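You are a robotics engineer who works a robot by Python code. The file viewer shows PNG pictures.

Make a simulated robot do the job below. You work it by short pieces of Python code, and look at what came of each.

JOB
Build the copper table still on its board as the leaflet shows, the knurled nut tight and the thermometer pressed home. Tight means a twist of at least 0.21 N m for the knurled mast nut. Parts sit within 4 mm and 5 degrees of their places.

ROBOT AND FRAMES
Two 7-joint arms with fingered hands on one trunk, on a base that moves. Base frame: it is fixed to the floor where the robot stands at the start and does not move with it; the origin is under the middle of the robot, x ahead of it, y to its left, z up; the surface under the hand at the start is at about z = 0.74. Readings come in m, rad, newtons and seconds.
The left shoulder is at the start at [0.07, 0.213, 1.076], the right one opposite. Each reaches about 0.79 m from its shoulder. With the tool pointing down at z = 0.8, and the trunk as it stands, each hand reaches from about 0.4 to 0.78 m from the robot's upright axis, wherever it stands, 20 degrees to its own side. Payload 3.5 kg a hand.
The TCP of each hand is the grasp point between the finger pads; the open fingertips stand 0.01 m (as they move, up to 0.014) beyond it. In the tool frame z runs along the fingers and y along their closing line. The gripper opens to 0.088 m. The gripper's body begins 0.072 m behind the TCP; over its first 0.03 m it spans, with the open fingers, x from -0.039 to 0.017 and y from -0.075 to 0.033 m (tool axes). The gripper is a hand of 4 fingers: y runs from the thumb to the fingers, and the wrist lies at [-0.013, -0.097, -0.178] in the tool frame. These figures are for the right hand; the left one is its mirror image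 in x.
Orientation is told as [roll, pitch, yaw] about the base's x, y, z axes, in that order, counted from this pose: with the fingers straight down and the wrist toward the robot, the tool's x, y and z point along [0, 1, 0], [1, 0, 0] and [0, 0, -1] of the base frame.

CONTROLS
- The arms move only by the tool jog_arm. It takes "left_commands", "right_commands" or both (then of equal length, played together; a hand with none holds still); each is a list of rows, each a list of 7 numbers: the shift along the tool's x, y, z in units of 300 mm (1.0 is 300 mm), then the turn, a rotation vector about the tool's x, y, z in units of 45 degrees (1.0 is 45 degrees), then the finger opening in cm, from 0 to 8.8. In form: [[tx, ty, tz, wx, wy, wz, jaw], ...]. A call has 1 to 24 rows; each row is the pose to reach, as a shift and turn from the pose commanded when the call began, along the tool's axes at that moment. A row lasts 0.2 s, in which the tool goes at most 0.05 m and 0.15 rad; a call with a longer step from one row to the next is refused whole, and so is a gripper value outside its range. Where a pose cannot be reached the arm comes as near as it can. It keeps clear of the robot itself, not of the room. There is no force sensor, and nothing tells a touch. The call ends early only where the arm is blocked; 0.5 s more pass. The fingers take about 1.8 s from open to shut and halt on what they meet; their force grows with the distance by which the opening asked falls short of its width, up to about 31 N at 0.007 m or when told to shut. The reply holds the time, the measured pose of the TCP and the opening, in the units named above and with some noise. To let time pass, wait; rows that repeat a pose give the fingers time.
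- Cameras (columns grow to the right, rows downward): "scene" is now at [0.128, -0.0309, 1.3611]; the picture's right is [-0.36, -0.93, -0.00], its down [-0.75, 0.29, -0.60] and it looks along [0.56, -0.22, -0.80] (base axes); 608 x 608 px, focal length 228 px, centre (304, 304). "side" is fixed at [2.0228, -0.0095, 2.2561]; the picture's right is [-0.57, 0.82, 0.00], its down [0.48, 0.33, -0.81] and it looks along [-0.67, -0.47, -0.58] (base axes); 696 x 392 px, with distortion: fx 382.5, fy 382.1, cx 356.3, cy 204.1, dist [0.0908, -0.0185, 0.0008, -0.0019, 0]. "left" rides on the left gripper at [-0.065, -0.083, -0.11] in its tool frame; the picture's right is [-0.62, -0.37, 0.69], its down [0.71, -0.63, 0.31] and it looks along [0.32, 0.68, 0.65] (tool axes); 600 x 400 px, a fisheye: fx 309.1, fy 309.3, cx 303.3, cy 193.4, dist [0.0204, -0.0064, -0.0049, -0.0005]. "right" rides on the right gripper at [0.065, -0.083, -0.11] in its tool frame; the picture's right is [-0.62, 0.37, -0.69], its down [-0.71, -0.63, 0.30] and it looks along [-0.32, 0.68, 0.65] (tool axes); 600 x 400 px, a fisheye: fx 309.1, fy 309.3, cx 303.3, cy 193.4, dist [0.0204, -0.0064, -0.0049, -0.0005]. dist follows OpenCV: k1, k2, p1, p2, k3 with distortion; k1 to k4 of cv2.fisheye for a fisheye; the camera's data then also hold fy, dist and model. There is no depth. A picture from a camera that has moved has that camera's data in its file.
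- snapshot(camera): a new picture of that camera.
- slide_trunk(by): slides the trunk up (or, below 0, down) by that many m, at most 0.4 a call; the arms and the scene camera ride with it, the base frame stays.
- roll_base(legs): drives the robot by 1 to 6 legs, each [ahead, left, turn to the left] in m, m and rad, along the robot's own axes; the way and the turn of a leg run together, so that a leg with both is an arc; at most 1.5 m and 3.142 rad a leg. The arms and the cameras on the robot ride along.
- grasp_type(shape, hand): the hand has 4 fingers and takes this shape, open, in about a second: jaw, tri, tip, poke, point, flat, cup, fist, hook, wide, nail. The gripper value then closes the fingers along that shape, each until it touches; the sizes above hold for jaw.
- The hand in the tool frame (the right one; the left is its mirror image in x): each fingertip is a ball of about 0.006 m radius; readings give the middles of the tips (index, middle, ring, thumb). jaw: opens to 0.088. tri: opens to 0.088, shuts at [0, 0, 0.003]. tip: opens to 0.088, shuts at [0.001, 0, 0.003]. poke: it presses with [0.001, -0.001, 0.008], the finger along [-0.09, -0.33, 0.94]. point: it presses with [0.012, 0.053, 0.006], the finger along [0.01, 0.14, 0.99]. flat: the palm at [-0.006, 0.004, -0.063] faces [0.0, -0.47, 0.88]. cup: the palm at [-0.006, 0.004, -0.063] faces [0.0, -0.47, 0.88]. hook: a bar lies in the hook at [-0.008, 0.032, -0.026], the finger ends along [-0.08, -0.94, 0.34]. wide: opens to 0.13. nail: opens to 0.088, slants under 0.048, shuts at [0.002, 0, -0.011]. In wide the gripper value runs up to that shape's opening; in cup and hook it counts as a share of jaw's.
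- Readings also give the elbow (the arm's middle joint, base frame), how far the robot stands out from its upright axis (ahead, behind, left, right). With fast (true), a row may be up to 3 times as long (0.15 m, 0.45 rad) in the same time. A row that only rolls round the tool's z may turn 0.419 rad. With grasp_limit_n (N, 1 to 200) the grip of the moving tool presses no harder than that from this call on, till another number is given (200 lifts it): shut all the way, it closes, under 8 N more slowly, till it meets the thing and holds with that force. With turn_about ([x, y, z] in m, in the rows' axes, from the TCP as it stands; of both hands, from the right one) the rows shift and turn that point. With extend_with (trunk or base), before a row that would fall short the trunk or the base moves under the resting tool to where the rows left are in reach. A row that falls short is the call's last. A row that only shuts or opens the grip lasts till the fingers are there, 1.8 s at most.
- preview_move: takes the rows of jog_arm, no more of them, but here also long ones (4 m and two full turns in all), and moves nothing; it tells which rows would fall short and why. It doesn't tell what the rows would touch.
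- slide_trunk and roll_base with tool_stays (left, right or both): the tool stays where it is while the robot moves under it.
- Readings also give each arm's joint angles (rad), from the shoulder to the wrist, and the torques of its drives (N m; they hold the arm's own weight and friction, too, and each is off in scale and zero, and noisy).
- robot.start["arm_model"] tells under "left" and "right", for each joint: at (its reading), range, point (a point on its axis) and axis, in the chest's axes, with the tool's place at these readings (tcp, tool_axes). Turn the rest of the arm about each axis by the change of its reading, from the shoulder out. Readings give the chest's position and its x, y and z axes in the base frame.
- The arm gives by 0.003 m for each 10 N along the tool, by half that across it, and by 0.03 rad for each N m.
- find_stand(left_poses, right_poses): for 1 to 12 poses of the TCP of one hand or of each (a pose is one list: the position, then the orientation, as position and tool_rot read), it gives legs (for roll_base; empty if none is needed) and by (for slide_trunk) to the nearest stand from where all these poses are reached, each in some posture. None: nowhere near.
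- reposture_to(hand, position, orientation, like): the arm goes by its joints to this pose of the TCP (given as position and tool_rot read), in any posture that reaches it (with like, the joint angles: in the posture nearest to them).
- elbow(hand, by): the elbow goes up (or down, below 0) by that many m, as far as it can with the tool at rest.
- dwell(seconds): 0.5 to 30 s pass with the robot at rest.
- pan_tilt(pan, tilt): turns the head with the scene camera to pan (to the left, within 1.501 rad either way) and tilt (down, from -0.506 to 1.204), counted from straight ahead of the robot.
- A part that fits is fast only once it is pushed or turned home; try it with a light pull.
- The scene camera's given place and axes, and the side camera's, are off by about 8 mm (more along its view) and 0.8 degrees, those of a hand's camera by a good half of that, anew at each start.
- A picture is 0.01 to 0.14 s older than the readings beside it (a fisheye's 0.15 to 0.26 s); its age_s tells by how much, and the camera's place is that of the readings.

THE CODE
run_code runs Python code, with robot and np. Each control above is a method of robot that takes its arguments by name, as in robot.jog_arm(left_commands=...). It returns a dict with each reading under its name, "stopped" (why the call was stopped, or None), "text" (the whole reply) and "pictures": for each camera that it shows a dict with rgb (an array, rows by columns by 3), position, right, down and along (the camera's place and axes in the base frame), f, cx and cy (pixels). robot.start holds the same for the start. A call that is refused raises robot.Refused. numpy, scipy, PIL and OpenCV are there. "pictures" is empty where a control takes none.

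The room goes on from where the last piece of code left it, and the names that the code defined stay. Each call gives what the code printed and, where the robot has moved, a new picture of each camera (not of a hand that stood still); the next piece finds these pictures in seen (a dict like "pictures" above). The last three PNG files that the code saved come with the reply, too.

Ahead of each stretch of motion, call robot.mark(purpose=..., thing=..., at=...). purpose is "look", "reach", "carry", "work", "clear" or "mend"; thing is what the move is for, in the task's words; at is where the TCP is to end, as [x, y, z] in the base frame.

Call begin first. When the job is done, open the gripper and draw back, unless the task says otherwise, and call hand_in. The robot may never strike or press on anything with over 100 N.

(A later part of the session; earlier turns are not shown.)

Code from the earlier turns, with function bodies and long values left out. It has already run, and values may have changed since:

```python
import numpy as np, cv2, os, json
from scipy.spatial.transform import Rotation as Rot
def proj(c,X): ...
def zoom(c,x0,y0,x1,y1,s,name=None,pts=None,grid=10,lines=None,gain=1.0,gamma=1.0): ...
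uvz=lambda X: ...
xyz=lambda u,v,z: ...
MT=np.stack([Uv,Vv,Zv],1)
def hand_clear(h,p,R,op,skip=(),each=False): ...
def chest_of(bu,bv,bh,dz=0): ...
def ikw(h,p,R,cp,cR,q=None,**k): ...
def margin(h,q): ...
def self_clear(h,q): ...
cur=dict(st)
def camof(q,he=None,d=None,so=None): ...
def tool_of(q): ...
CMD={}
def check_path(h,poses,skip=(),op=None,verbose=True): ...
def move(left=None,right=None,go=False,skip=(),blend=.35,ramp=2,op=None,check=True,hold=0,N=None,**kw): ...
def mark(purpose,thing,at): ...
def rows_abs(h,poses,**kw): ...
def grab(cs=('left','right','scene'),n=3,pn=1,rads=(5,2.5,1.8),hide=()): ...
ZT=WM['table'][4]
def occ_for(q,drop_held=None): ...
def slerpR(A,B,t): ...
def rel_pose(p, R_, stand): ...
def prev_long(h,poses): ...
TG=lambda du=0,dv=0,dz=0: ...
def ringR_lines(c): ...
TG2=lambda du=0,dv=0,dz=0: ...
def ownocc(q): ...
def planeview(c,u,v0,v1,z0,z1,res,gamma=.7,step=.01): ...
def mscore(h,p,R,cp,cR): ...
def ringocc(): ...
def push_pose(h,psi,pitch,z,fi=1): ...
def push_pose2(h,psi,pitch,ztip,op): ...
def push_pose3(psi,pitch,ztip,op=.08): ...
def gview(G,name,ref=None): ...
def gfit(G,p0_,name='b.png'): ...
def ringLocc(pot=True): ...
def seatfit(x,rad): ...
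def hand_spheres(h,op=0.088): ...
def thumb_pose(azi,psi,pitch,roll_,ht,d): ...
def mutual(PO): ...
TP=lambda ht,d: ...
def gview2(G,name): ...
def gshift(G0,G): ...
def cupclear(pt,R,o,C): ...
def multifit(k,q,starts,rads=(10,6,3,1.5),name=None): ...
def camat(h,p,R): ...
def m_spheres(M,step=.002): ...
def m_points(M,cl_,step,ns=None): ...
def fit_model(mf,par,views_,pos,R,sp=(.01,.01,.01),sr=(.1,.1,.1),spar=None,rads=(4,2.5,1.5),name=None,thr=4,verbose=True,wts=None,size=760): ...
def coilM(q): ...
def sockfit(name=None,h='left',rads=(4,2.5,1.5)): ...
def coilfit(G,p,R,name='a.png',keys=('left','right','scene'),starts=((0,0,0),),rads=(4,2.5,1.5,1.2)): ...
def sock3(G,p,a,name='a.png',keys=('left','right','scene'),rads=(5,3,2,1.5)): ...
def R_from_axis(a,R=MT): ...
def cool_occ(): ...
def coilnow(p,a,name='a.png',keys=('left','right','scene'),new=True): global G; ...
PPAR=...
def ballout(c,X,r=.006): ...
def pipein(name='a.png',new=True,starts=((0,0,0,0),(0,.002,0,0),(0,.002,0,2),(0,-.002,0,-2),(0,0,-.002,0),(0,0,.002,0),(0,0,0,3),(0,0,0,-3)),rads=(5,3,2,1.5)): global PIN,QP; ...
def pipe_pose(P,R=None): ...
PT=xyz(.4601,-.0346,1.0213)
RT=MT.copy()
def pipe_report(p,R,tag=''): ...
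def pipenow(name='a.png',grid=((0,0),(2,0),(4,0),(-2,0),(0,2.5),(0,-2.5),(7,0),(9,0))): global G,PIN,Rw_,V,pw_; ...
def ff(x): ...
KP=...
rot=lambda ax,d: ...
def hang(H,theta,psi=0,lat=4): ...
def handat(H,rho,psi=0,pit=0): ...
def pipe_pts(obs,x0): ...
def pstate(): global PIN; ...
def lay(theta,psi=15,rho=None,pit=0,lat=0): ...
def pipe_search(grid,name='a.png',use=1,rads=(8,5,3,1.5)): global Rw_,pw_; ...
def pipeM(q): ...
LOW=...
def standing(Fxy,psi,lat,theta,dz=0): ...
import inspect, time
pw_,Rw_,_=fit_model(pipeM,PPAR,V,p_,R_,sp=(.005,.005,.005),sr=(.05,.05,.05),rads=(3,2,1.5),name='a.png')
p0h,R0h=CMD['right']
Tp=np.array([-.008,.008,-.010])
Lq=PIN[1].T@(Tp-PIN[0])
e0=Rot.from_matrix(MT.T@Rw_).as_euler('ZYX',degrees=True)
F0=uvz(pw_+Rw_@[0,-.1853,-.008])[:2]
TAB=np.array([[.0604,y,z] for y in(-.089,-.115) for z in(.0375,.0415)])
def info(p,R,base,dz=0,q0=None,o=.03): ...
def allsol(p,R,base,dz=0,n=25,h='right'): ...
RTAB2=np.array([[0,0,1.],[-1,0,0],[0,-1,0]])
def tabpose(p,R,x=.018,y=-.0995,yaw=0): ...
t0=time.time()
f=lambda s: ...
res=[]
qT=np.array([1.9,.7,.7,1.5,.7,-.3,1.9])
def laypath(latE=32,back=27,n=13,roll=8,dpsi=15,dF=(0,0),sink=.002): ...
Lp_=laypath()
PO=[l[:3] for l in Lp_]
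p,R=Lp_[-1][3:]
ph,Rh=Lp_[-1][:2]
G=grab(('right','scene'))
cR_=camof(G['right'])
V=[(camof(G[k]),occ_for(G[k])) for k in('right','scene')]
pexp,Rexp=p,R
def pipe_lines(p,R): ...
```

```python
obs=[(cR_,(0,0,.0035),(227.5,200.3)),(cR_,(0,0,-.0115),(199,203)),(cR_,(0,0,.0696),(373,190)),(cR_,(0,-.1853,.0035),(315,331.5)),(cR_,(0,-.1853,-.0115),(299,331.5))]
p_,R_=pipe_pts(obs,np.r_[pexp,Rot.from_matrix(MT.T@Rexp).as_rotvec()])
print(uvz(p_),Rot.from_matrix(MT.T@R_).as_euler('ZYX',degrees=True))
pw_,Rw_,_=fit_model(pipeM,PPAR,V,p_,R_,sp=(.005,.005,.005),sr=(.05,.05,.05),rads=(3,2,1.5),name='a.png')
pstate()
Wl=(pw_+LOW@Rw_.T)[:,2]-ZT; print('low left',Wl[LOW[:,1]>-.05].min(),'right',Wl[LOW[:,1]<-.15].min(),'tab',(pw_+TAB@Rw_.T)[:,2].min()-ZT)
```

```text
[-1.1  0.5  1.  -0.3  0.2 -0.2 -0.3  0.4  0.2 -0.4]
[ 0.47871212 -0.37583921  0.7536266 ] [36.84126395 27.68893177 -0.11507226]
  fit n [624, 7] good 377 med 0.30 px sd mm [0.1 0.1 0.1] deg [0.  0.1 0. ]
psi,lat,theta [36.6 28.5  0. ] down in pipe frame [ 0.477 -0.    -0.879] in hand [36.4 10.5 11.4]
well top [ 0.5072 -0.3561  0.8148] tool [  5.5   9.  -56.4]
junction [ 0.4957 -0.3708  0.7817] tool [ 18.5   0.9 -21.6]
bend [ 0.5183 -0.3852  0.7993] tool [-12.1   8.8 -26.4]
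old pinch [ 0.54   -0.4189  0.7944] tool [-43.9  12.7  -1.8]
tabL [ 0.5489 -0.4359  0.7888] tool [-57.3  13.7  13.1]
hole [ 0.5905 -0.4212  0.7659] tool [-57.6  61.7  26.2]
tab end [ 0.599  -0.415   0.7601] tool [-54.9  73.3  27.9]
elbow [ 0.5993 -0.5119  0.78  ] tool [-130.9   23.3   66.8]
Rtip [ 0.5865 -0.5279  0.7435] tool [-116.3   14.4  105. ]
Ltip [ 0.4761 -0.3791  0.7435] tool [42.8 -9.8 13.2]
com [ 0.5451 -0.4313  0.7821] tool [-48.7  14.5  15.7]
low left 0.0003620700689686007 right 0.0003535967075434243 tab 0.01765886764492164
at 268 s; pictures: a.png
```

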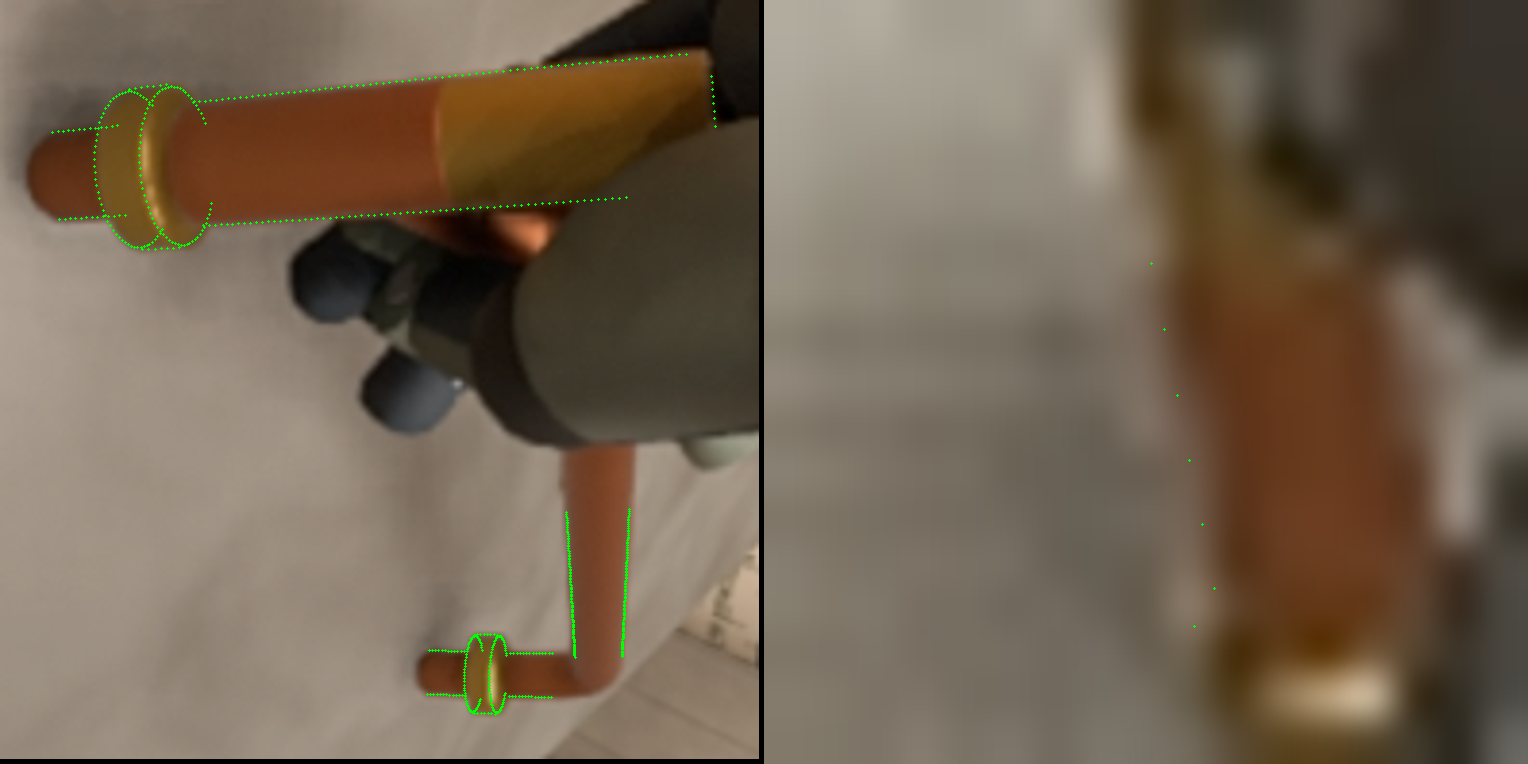

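```python
F1=uvz(pw_+Rw_@[0,-.1853,-.008])[:2]; pT,RT_=standing(F1,36.6,41.7,0); print(F1,uvz(pT))
def follow(poses,bases,q):
    mm=9;sc=9;me=0
    for (p,R),b in zip(poses,bases):
        cp,cR=chest_of(*b); q,e=ikw('right',p,R,cp,cR,q,it=20,center=.01); me=max(me,e); mm=min(mm,margin('right',q)); sc=min(sc,self_clear('right',q))
    return mm,sc,me,q
res=[]
for yaw in(10,20,30):
    A=tabpose(pT,RT_,yaw=yaw); q,e=ikw('right',*A,*chest_of(.03,-.17,0,0),qT,it=80,center=.01); print(yaw,e,np.round(q,2))
    B=tabpose(PT,RT,yaw=yaw); C=(B[0]+[0,0,.06],B[1]); U=(xyz(.50,-.40,1.12),B[1])
    for b1 in[(bu,bv,bh,dz) for bu in(-.06,-.1,-.14) for bv in(-.17,-.08,0) for bh in(0,) for dz in(0,.1,.19)]:
        n=6; poses=[];bases=[]; b0=np.array([.03,-.17,0,0])
        for s in np.linspace(0,1,n): poses.append((A[0]*(1-s)+U[0]*s,slerpR(A[1],U[1],s))); bases.append(b0*(1-s)+np.array(b1)*s)
        for s in np.linspace(0,1,4)[1:]: poses.append((U[0]*(1-s)+C[0]*s,B[1])); bases.append(b1)
        poses.append(B); bases.append(b1)
        mm,sc,me,q1=follow(poses,bases,q); res.append((min(mm,sc*4) if me<.002 else -1,yaw,b1,round(mm,2),round(sc,2),np.round(q1,2)))
res.sort(key=lambda r:-r[0])
for r_ in res[:25]: print(np.round(r_[0],2),r_[1:])
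print([r_[1:] for r_ in res if r_[1]==10][:3])
```

```text
[ 0.58788591 -0.52691597] [ 0.48167791 -0.37498088  0.75232025]
10 2.387841901341449e-07 [ 1.96  0.7   0.66  1.51  0.7  -0.43  1.68]
20 1.6795349379498117e-07 [ 1.91  0.66  0.62  1.35  0.67 -0.67  1.52]
30 1.340553397630465e-07 [ 1.85  0.58  0.57  1.16  0.64 -0.93  1.36]
0.67 (30, (-0.14, -0.08, 0, 0.19), np.float64(0.67), np.float64(0.22), array([1.78, 0.57, 1.02, 1.79, 0.33, 0.46, 2.08]))
0.66 (30, (-0.14, -0.08, 0, 0.1), np.float64(0.66), np.float64(0.2), array([2.02, 0.57, 1.05, 1.85, 0.51, 0.33, 2.26]))
0.66 (30, (-0.14, -0.17, 0, 0.19), np.float64(0.66), np.float64(0.2), array([1.72, 0.3 , 1.12, 1.66, 0.47, 0.54, 2.23]))
0.63 (30, (-0.14, 0, 0, 0.19), np.float64(0.63), np.float64(0.23), array([1.81, 0.79, 0.96, 1.83, 0.25, 0.34, 1.91]))
0.62 (30, (-0.14, 0, 0, 0.1), np.float64(0.62), np.float64(0.22), array([2.06, 0.81, 0.98, 1.89, 0.45, 0.23, 2.08]))
0.59 (20, (-0.14, 0, 0, 0.19), np.float64(0.59), np.float64(0.22), array([1.85, 0.7 , 0.93, 1.88, 0.34, 0.54, 2.16]))
0.58 (20, (-0.14, 0, 0, 0.1), np.float64(0.58), np.float64(0.21), array([2.09, 0.71, 0.97, 1.93, 0.56, 0.4 , 2.33]))
0.54 (20, (-0.14, -0.08, 0, 0.19), np.float64(0.54), np.float64(0.21), array([1.79, 0.47, 1.04, 1.8 , 0.5 , 0.63, 2.35]))
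0.54 (30, (-0.14, -0.17, 0, 0.1), np.float64(0.54), np.float64(0.18), array([1.95, 0.31, 1.16, 1.71, 0.63, 0.39, 2.4 ]))
0.54 (30, (-0.14, -0.08, 0, 0), np.float64(0.54), np.float64(0.19), array([2.21, 0.57, 1.15, 1.8 , 0.7 , 0.12, 2.35]))
0.53 (30, (-0.1, -0.17, 0, 0.19), np.float64(0.53), np.float64(0.19), array([1.76, 0.32, 1.1 , 1.83, 0.51, 0.65, 2.33]))
0.52 (30, (-0.14, 0, 0, 0), np.float64(0.52), np.float64(0.21), array([2.26, 0.79, 1.08, 1.84, 0.66, 0.03, 2.19]))
0.52 (30, (-0.14, -0.17, 0, 0), np.float64(0.52), np.float64(0.17), array([2.15, 0.3 , 1.24, 1.65, 0.77, 0.17, 2.48]))
0.49 (30, (-0.1, -0.08, 0, 0.19), np.float64(0.49), np.float64(0.2), array([1.83, 0.6 , 0.97, 1.97, 0.33, 0.58, 2.13]))
0.49 (30, (-0.1, -0.08, 0, 0.1), np.float64(0.49), np.float64(0.18), array([2.07, 0.61, 1.03, 2.03, 0.55, 0.42, 2.34]))
0.48 (20, (-0.14, 0, 0, 0), np.float64(0.48), np.float64(0.2), array([2.27, 0.71, 1.1 , 1.87, 0.78, 0.18, 2.41]))
0.46 (30, (-0.1, 0, 0, 0.19), np.float64(0.46), np.float64(0.22), array([1.87, 0.86, 0.88, 2.01, 0.23, 0.44, 1.92]))
0.45 (30, (-0.1, 0, 0, 0.1), np.float64(0.45), np.float64(0.21), array([2.13, 0.87, 0.94, 2.07, 0.47, 0.31, 2.13]))
0.44 (30, (-0.1, -0.08, 0, 0), np.float64(0.44), np.float64(0.18), array([2.26, 0.62, 1.17, 1.97, 0.75, 0.18, 2.45]))
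0.44 (10, (-0.14, 0, 0, 0.19), np.float64(0.44), np.float64(0.21), array([1.84, 0.6 , 0.98, 1.87, 0.55, 0.69, 2.44]))
0.43 (20, (-0.14, -0.08, 0, 0.1), np.float64(0.43), np.float64(0.19), array([2.02, 0.47, 1.09, 1.85, 0.69, 0.47, 2.52]))
0.42 (20, (-0.14, -0.08, 0, 0), np.float64(0.42), np.float64(0.18), array([2.22, 0.47, 1.17, 1.8 , 0.84, 0.24, 2.58]))
0.42 (20, (-0.1, 0, 0, 0.19), np.float64(0.42), np.float64(0.21), array([1.9 , 0.75, 0.87, 2.04, 0.33, 0.64, 2.19]))
0.41 (20, (-0.1, 0, 0, 0.1), np.float64(0.41), np.float64(0.19), array([2.13, 0.77, 0.97, 2.1 , 0.62, 0.48, 2.4 ]))
0.41 (30, (-0.1, -0.17, 0, 0.1), np.float64(0.41), np.float64(0.17), array([2.  , 0.33, 1.16, 1.88, 0.69, 0.48, 2.53]))
[(10, (-0.14, 0, 0, 0.19), np.float64(0.44), np.float64(0.21), array([1.84, 0.6 , 0.98, 1.87, 0.55, 0.69, 2.44])), (10, (-0.14, 0, 0, 0), np.float64(0.35), np.float64(0.19), array([2.27, 0.6 , 1.12, 1.87, 0.93, 0.28, 2.65])), (10, (-0.14, 0, 0, 0.1), np.float64(0.35), np.float64(0.19), array([2.06, 0.61, 1.04, 1.92, 0.77, 0.52, 2.6 ]))]
at 268 s; pictures: none, as the robot has not moved
```

```python
ph,Rh=CMD['right']; fw=MT@rot([0,0,1],36.6)[:,0]; up=np.array([0,0,1.])
YAW=25; A=tabpose(pT,RT_,yaw=YAW); PRE=(A[0]-A[1][:,2]*.05+RT_[:,2]*.003,A[1]); print(np.round(uvz(A[0]),4),np.round(uvz(PRE[0]),4),np.round(MT.T@A[1],2))
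PO=[(ph+fw*d+up*z,Rh,o) for d,z,o in((.002,0,.008),(.006,0,.018),(.010,0,.028),(.014,.001,.038),(.017,.002,.046),(.018,.005,.046),(.021,.016,.046),(.026,.036,.046),(.031,.060,.046),(.034,.084,.046),(.035,.100,.046),(.035,.106,.046))]
# hand-to-pipe room along the way
Sp=m_spheres(pipeM(PPAR)); TABS=np.array([[x,y,.0395,.002] for x in np.arange(.006,.0605,.003) for y in np.linspace(-.113,-.091,8)]); SP=np.r_[Sp,TABS]
def room(h,p,R,o,pp,Rp,S=None):
    S=SP if S is None else S; Hs=hand_spheres(h,o); a=p+Hs[:,:3]@R.T; b=pp+S[:,:3]@Rp.T
    D=np.linalg.norm(a[:,None]-b[None],axis=2)-Hs[:,3][:,None]-S[:,3][None]; i,j=np.unravel_index(D.argmin(),D.shape); return round(D.min()*1000,1),int(i),np.round(S[j,:3]*1000).tolist()
for k,(p,R,o) in enumerate(PO): print(k,room('right',p,R,o,pT,RT_),round(hand_clear('right',p,R,o)[0],4))
check_path('right',PO); print(prev_long('right',[l[:2] for l in PO]))
```

```text
[ 0.5723 -0.4327  0.771 ] [ 0.5593 -0.4686  0.8034] [[ 0.79 -0.53  0.29]
 [-0.54 -0.4   0.74]
 [-0.28 -0.75 -0.6 ]]
0 (np.float64(-8.6), 2, [0.0, 0.0, 63.0]) 0.0193
1 (np.float64(-5.7), 2, [0.0, 0.0, 63.0]) 0.018
2 (np.float64(-1.8), 2, [0.0, 0.0, 63.0]) 0.0167
3 (np.float64(2.7), 2, [0.0, 0.0, 63.0]) 0.0164
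4 (np.float64(6.2), 2, [0.0, 0.0, 63.0]) 0.0164
5 (np.float64(8.1), 2, [0.0, 0.0, 63.0]) 0.0194
6 (np.float64(12.1), 21, [0.0, -44.0, 50.0]) 0.0304
7 (np.float64(16.1), 10, [0.0, -36.0, 51.0]) 0.0422
8 (np.float64(32.3), 10, [0.0, 0.0, 63.0]) 0.0401
9 (np.float64(48.5), 10, [0.0, 0.0, 63.0]) 0.0374
10 (np.float64(61.3), 10, [0.0, 0.0, 63.0]) 0.0367
11 (np.float64(66.3), 10, [0.0, 0.0, 63.0]) 0.0376
right 12 rows; hand (0.016, 'table', 4) arm (0.042, 'cooler', 6) held (9.0,) ikerr 0.0000 margin 0.41 [ 2.24  0.44  0.82  2.    1.05  0.23 -0.88]
every row is in reach
at 268 s; pictures: scene, side
```

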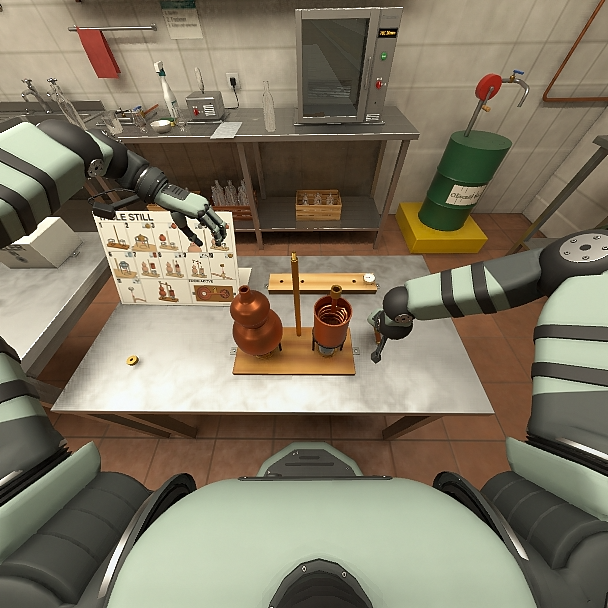

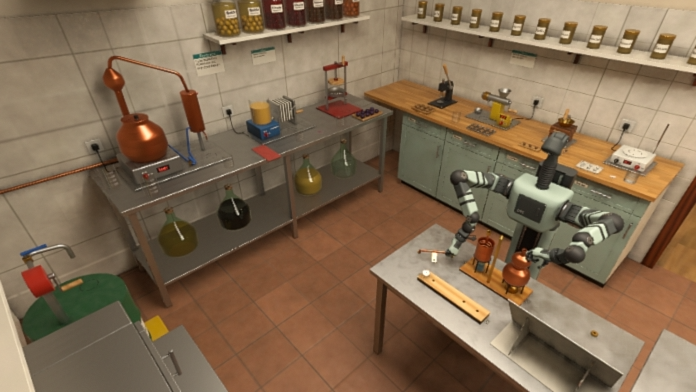

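```python
vv=MT[:,1]
PO=[(ph+fw*d+up*z+vv*w,Rh,o) for d,z,w,o in((.001,0,0,.009),(.004,0,0,.019),(.008,0,0,.029),(.012,.001,0,.039),(.015,.001,0,.046),(.017,.002,0,.046),(.018,.006,0,.046),(.021,.017,0,.046),(.026,.037,0,.046),(.030,.062,-.006,.046),(.032,.086,-.018,.046),(.032,.102,-.031,.046),(.032,.108,-.038,.046))]
mark('mend','pipe',PO[-1][0])
r=rows_abs('right',PO+[PO[-1]]*1)
G=grab(('right','scene')); cR_=camof(G['right']); cS_=camof(G['scene'])
V=[(camof(G[k]),occ_for(G[k])) for k in('right','scene')]
zoom(cR_,0,0,600,400,2.4,'a.png',grid=50,gamma=.8,lines=[proj(cR_,L) for L in pipe_lines(pT,RT_)])
print(cur['right_fingertips'],cur['right_joint angles'])
```

```text
right at [ 0.5325 -0.4147  0.881 ] read-cmd [-0.8 -1.1 -1.4] [2. 1. 0.] w 0.0447 tq [13.67, -2.62, 5.17, -2.05, 0.11, 0.31, 0.11] t 271.1
[(62, 0.12), (206, 0.12)]
{'right': [0.6, -0.1, -0.1, 0.1, 1.0, 0.2], 'scene': [-0.2, -0.1, -0.1, -0.2, 0.0, 0.4]}
[[0.0069, 0.0279, 0.0028], [-0.0069, 0.0292, 0.003], [-0.0212, -0.0058, -0.046], [0.0003, -0.03, 0.0016]] [2.276, 0.592, 0.789, 2.042, 1.051, 0.264, -0.997]
at 271 s; pictures: scene, right, side, a.png
```

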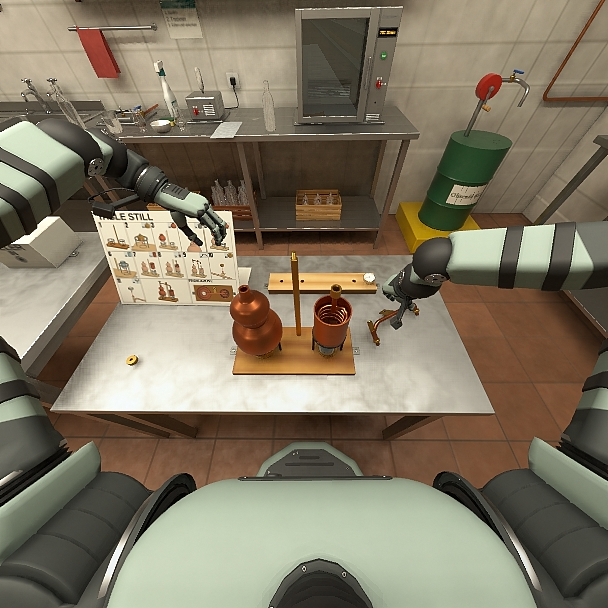

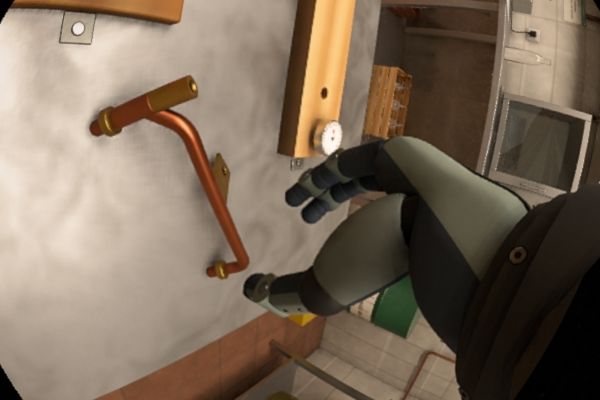

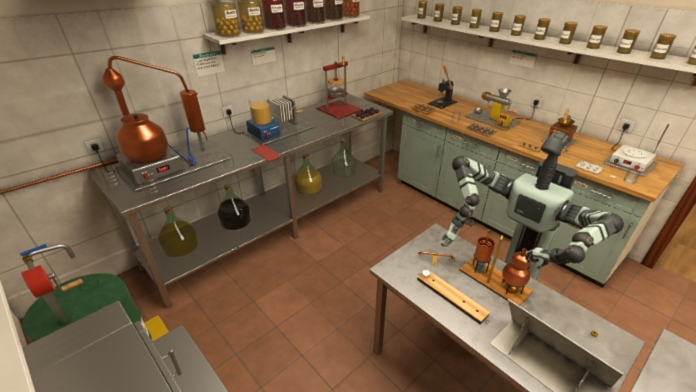

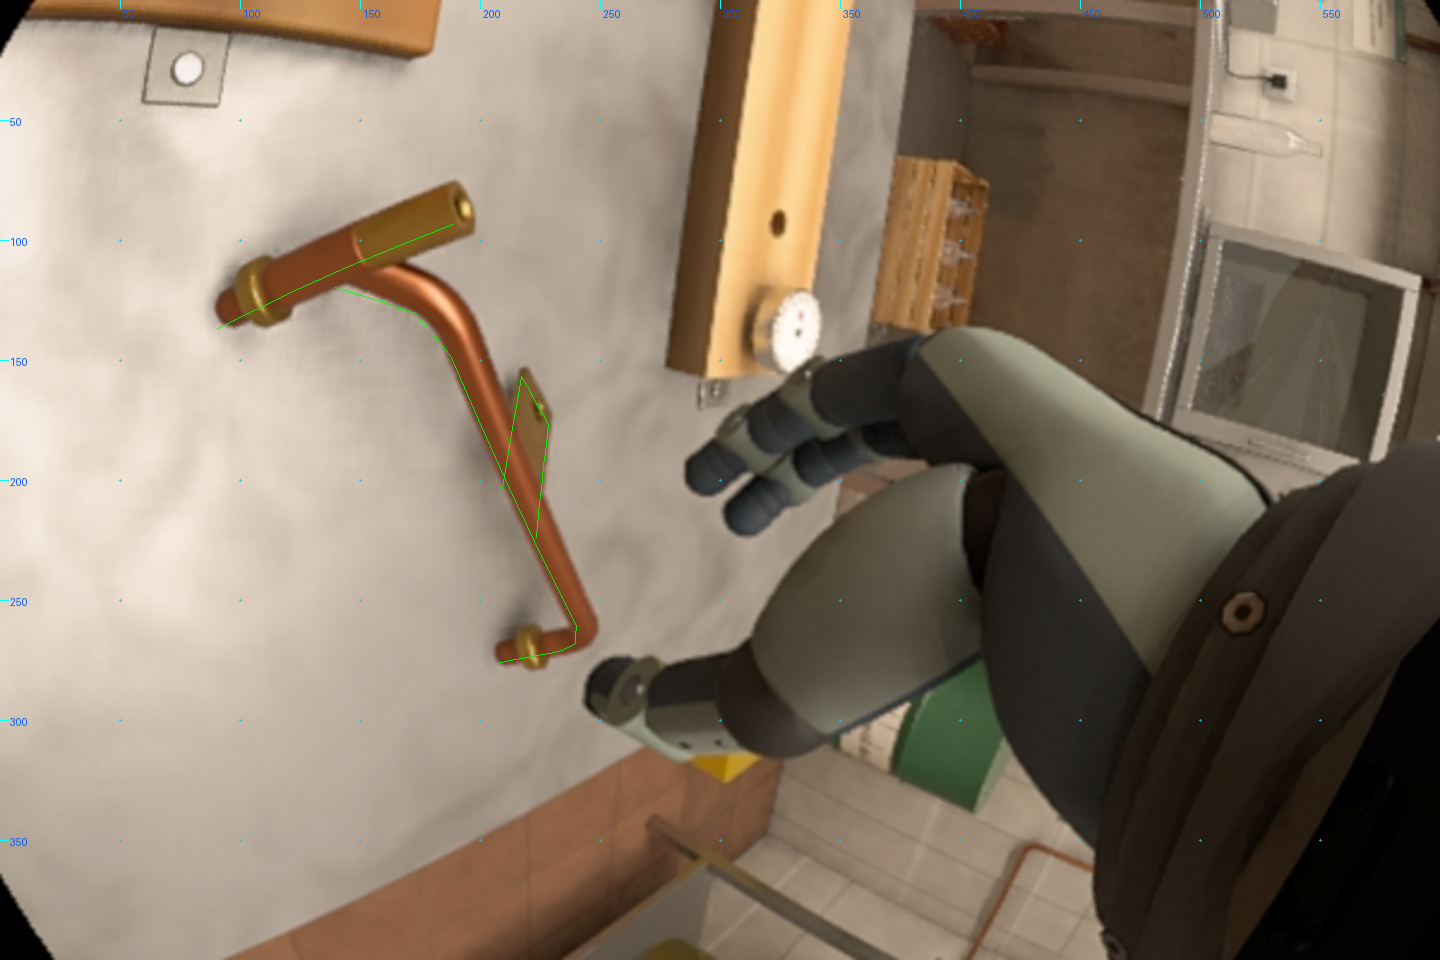

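```python
obs=[(cR_,(0,0,.0035),(109.5,120.5)),(cR_,(0,0,-.0115),(92,129)),(cR_,(0,0,.0696),(192,86)),(cR_,(0,-.1853,.0035),(221.5,269)),(cR_,(0,-.1853,-.0115),(207.5,271.5)),(cR_,(.0604,-.089,.0415),(219,153))]
p_,R_=pipe_pts(obs,np.r_[pT,Rot.from_matrix(MT.T@RT_).as_rotvec()])
print(uvz(p_),Rot.from_matrix(MT.T@R_).as_euler('ZYX',degrees=True))
pw_,Rw_,_=fit_model(pipeM,PPAR,V,p_,R_,sp=(.005,.005,.005),sr=(.05,.05,.05),rads=(3,2,1.5),name='a.png')
print(uvz(pw_),Rot.from_matrix(MT.T@Rw_).as_euler('ZYX',degrees=True))
Wl=(pw_+LOW@Rw_.T)[:,2]-ZT; print('low left',Wl[LOW[:,1]>-.05].min(),'right',Wl[LOW[:,1]<-.15].min(),'tab',(pw_+TAB@Rw_.T)[:,2].min()-ZT)
VT=[V[0]]
```

```text
[-0.9  0.9  1.4 -0.2  0.  -0.2 -0.9  0.5  0.4  0.4  0.1 -1.3]
[ 0.48364976 -0.3699512   0.75237245] [36.39938811 41.36683454  0.18357417]
  fit n [610, 110] good 513 med 0.28 px sd mm [0.1 0.1 0.3] deg [0.  0.1 0.1]
[ 0.48430048 -0.37011713  0.75234335] [36.42840364 42.01392318  0.16769636]
low left 5.361499971046069e-05 right -0.00034933783465873613 tab -0.0005737692686805795
at 271 s; pictures: a.png
```

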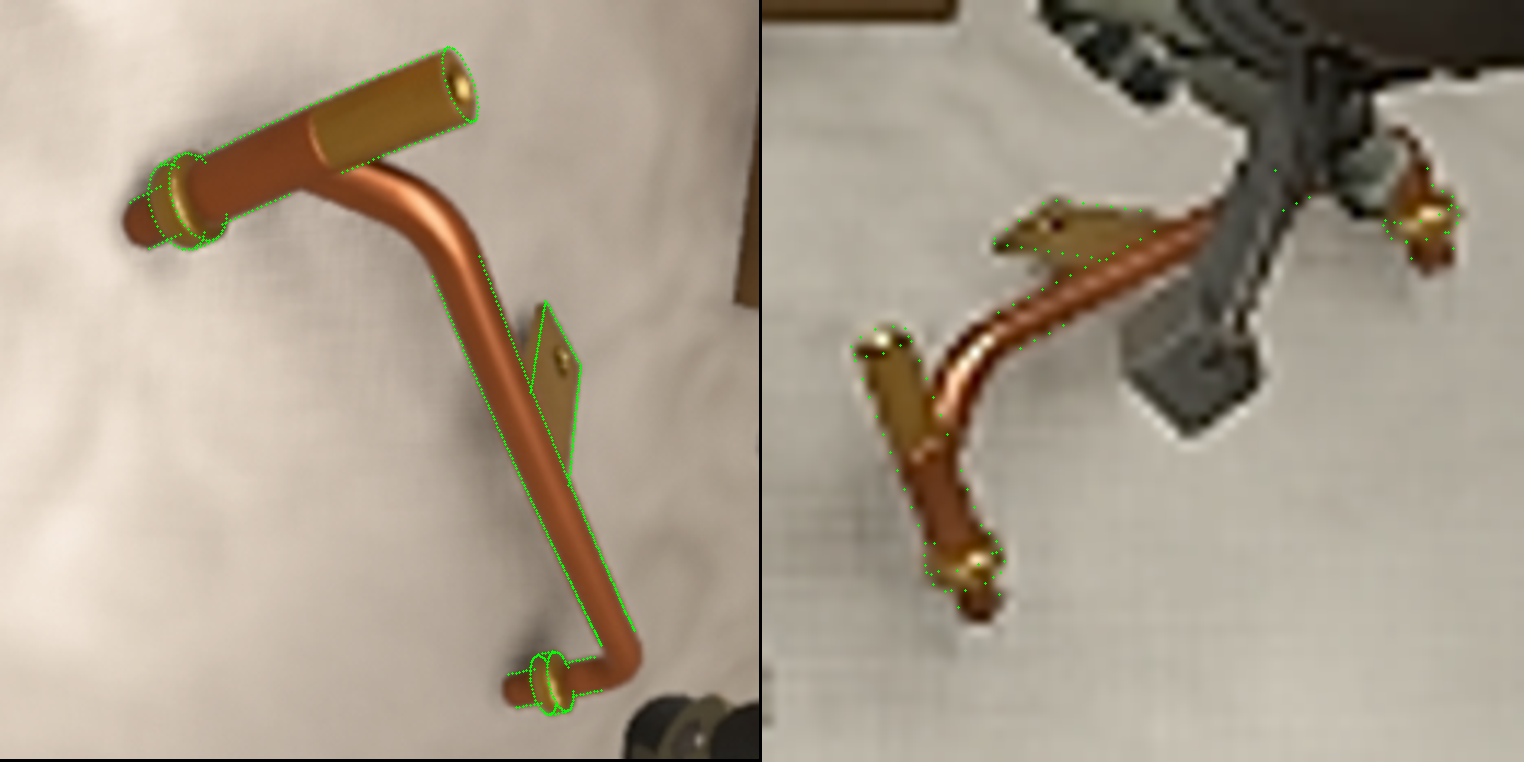

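```python
pT,RT_=pw_.copy(),Rw_.copy()
A=tabpose(pT,RT_,x=.018,y=-.1005,yaw=YAW); zl=RT_[:,2]
for d,o,lift in((.05,.022,.0012),(.03,.022,.0012),(.02,.022,.0012),(.01,.022,.0012),(0,.022,.0012),(0,.012,0),(0,.004,0)):
    p=A[0]-A[1][:,2]*d+zl*lift; print(d,o,room('right',p,A[1],o,pT,RT_),np.round(hand_clear('right',p,A[1],o)[0]*1000,1))
for nm,t in(('index',(.0069,.008,.003)),('middle',(-.0069,.008,.003)),('thumb',(0,-.009,.002))): print(nm,np.round(RT_.T@(A[0]+A[1]@t-pT)*1000,1))
PRE=(A[0]-A[1][:,2]*.05+zl*.0012,A[1])
cp=np.array(cur['chest position']); cRr=np.array(cur['chest axes']).T; q0=np.array(cur['right_joint angles'])
q1,e=ikw('right',*PRE,cp,cRr,qT,it=80,center=.01); print(np.round(q1,2),e)
p0,R0_=CMD['right']; rv=Rot.from_matrix(R0_.T@PRE[1]).as_rotvec(); print('turn',np.degrees(np.linalg.norm(rv)),rv/np.linalg.norm(rv))
PO=move(right=[(PRE[0]-PRE[1][:,2]*.035+up*.02,slerpR(R0_,PRE[1],.8),.026),(PRE[0],PRE[1],.022)])['right']
print(min(room('right',*w,pT,RT_) for w in PO))
```

```text
0.05 0.022 (np.float64(17.2), 10, [0.0, -128.0, 39.0]) 39.8
0.03 0.022 (np.float64(6.0), 10, [0.0, -120.0, 40.0]) 27.7
0.02 0.022 (np.float64(4.9), 43, [0.0, -106.0, 42.0]) 21.7
0.01 0.022 (np.float64(6.7), 43, [0.0, -102.0, 42.0]) 15.6
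0 0.022 (np.float64(7.8), 21, [15.0, -91.0, 40.0]) 9.6
0 0.012 (np.float64(3.8), 43, [18.0, -100.0, 40.0]) 11.6
0 0.004 (np.float64(-0.2), 43, [18.0, -100.0, 40.0]) 13.3
index [  21.8 -106.3   31.5]
middle [ 16.  -93.8  31.5]
thumb [  18.  -100.5   48.5]
[ 2.    0.7   0.54  1.29  0.73 -0.85  1.36] 2.2595553210746231e-07
turn 176.30927770068175 [0.42172191 0.52450739 0.7396233 ]
right 24 rows; hand (0.04, 'table', 23) arm (0.106, 'coil', 0) held (9.0,) ikerr 0.0000 margin 0.33 [ 1.89  0.75  0.79  1.21  1.   -0.77  1.18]
preview: every row is in reach
(np.float64(17.2), 10, [0.0, -128.0, 39.0])
at 271 s; pictures: scene, side
```

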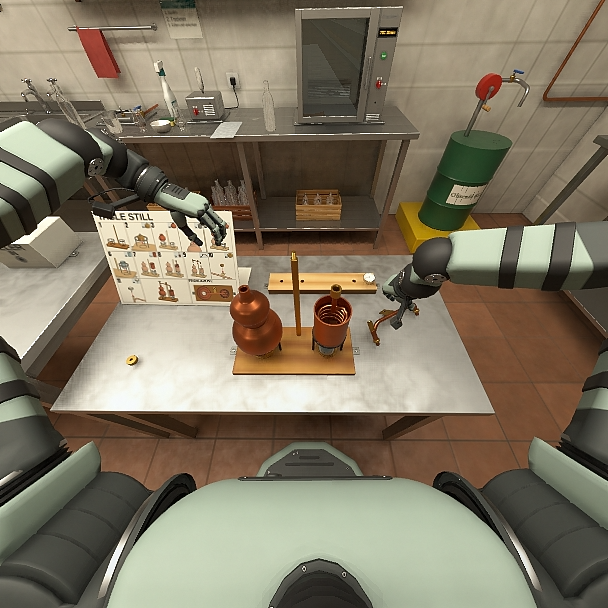

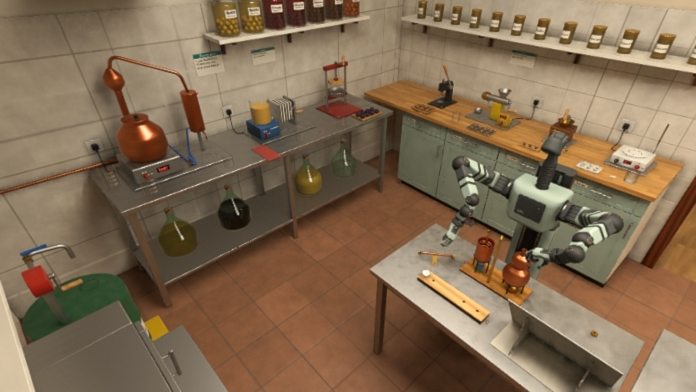

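```python
mark('mend','pipe',A[0])
r=move(right=[(PRE[0]-PRE[1][:,2]*.035+up*.02,slerpR(R0_,PRE[1],.8),.026),(PRE[0],PRE[1],.022)],go=True)
time.sleep(.6)
G=grab(('right','scene')); cR_=camof(G['right']); cS_=camof(G['scene'])
V=[(camof(G[k]),occ_for(G[k])) for k in('right','scene')]
zoom(cR_,0,0,600,400,2.4,'a.png',grid=50,gamma=.8,lines=[proj(cR_,L) for L in pipe_lines(pT,RT_)])
print(cur['right_fingertips'],cur['right_joint angles'])
```

```text
right 24 rows; hand (0.04, 'table', 23) arm (0.106, 'coil', 0) held (9.0,) ikerr 0.0000 margin 0.33 [ 1.89  0.75  0.79  1.21  1.   -0.77  1.18]
right at [ 0.5614 -0.4656  0.8018] read-cmd mm [1.  0.1 1.5] mrad [ 2. -5. -1.] w 0.0218 t 276.1
NOTE ["right joints allow a turn about the tool's z of: [1.745, -3.316]"]
[(28, 0.66), (213, 0.13)]
{'right': [2.1, 0.3, 0.0, -0.1, 1.9, -0.8], 'scene': [-0.1, -0.0, -0.1, -0.2, -0.1, 0.2]}
[[0.0065, 0.0172, 0.0042], [-0.0067, 0.0171, 0.0025], [-0.0212, -0.0058, -0.046], [-0.0004, -0.0176, 0.0027]] [1.819, 0.787, 0.97, 1.187, 1.155, -0.684, 1.087]
at 276 s; pictures: scene, right, side, a.png
```

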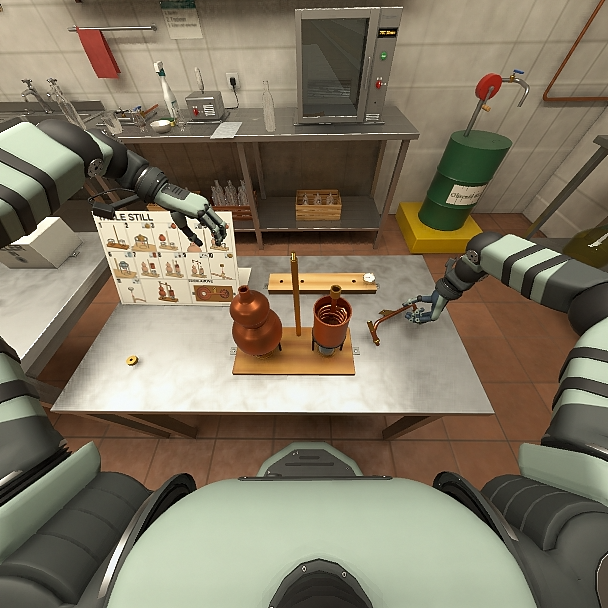

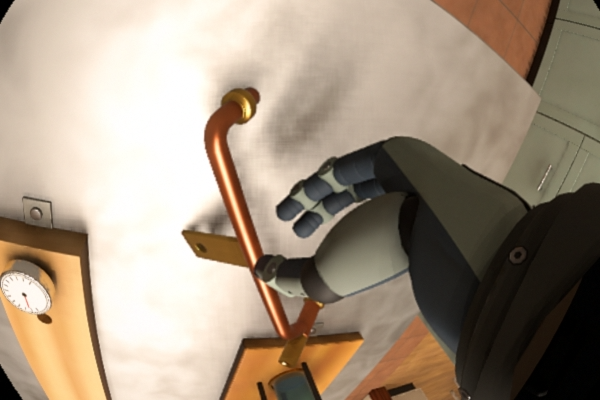

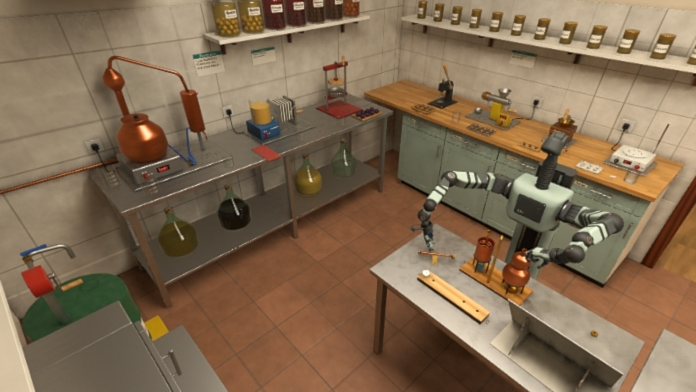

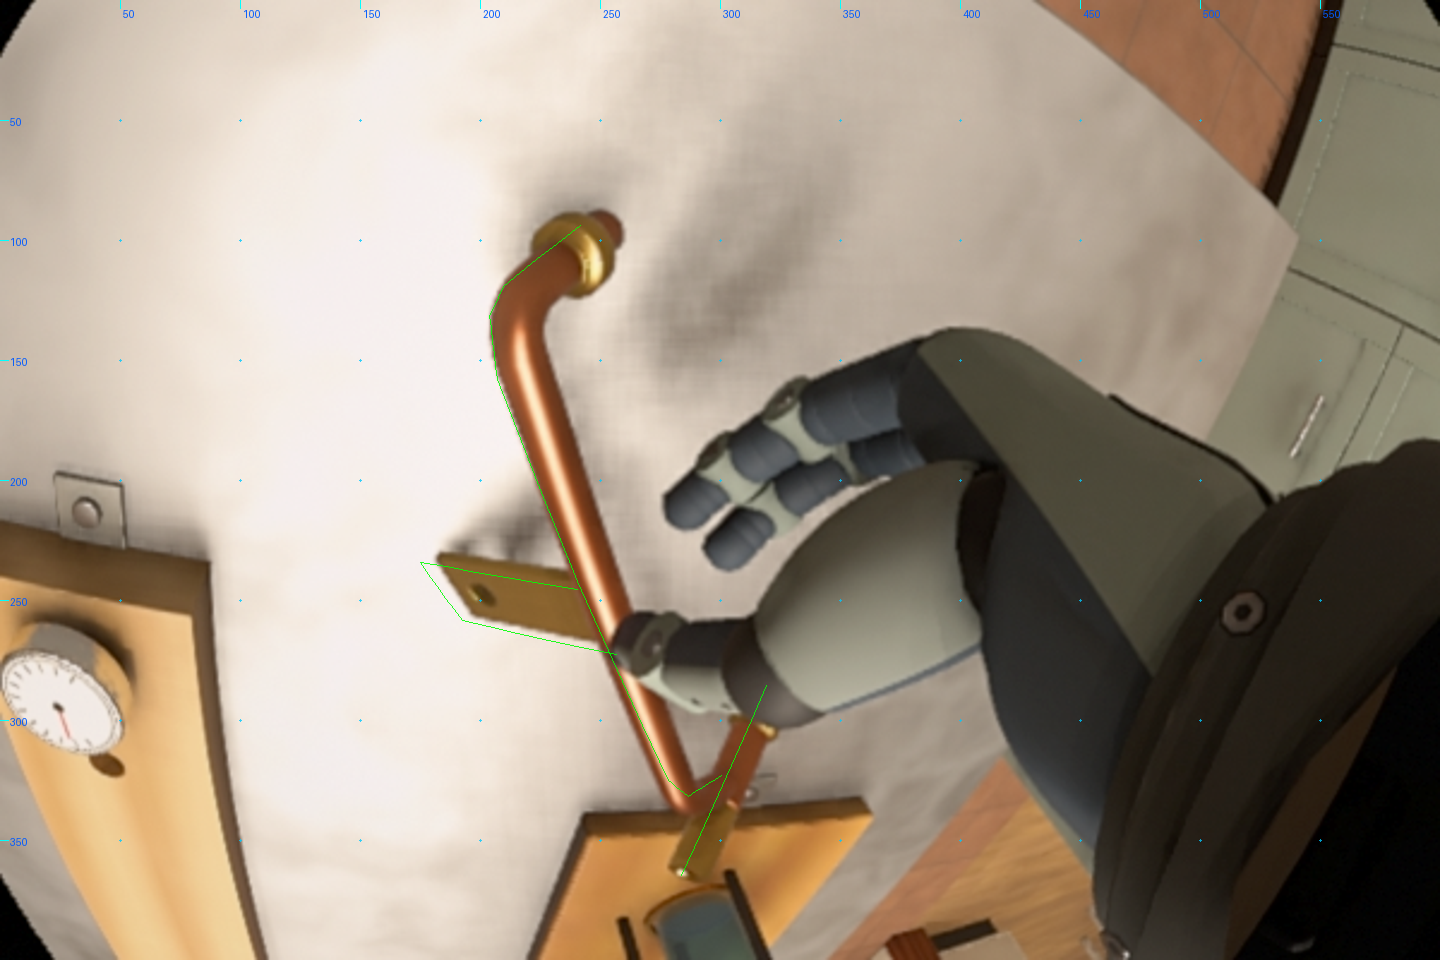

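```python
P3=A[0]-A[1][:,2]*.031+zl*.0012
r=move(right=[(P3,A[1],.022)],go=True,hold=2,N=3)
G=grab(('right','scene')); cR_=camof(G['right']); cS_=camof(G['scene'])
V=[(camof(G[k]),occ_for(G[k])) for k in('right','scene')]
pw_,Rw_,_=fit_model(pipeM,PPAR,V,pT,RT_,sp=(.005,.005,.005),sr=(.03,.03,.03),rads=(6,4,2,1.5),name='b.png')
print(uvz(pw_),Rot.from_matrix(MT.T@Rw_).as_euler('ZYX',degrees=True))
zoom(cR_,100,50,450,400,3.5,'a.png',grid=50,gamma=.8,lines=[proj(cR_,L) for L in pipe_lines(pw_,Rw_)])
pt,Rt_=tool_of(G['right']); print('tool vs cmd',np.round(uvz(pt-CMD['right'][0])*1000,1),np.round(Rot.from_matrix(Rt_@CMD['right'][1].T).as_rotvec()@MT*1000))
for t in np.array(cur['right_fingertips'])[[0,1,3]]: print(np.round(Rw_.T@(pt+Rt_@(t+[0,0,.031])-pw_)*1000,1))
print(np.round(np.degrees(Rot.from_matrix((Rw_@rot([0,0,1],YAW)@RTAB2).T@Rt_).as_rotvec()),2))
```

```text
right 5 rows; hand (0.028, 'table', 2) arm (0.197, 'table', 3) held (9.0,) ikerr 0.0000 margin 0.35 [ 1.81  0.73  0.9   1.18  1.06 -0.72  1.16]
right at [ 0.567  -0.4515  0.7903] read-cmd mm [ 0.1 -0.1  0.6] mrad [ 2. -7.  2.] w 0.0218 t 277.2
NOTE ["right joints allow a turn about the tool's z of: [1.571, -3.316]"]
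[(63, 0.12), (212, 0.13)]
{'right': [-3.1, 0.1, -1.3, 0.4, -0.7, -0.3], 'scene': [-0.1, -0.0, -0.2, -0.2, -0.1, 0.2]}
  fit n [371, 120] good 334 med 0.29 px sd mm [0.1 0.1 0.1] deg [0.1 0.1 0. ]
[ 0.48374312 -0.37072653  0.75158666] [36.1446876  41.81875105 -0.396801  ]
tool vs cmd [ 3.4 -0.4  1.5] [ 2. -7.  1.]
[  24.3 -107.7   26.8]
[ 17.2 -96.5  26.9]
[  19.9 -102.3   61.6]
[ 0.27 -0.17  0.13]
at 277 s; pictures: scene, right, side, b.png, a.png
```

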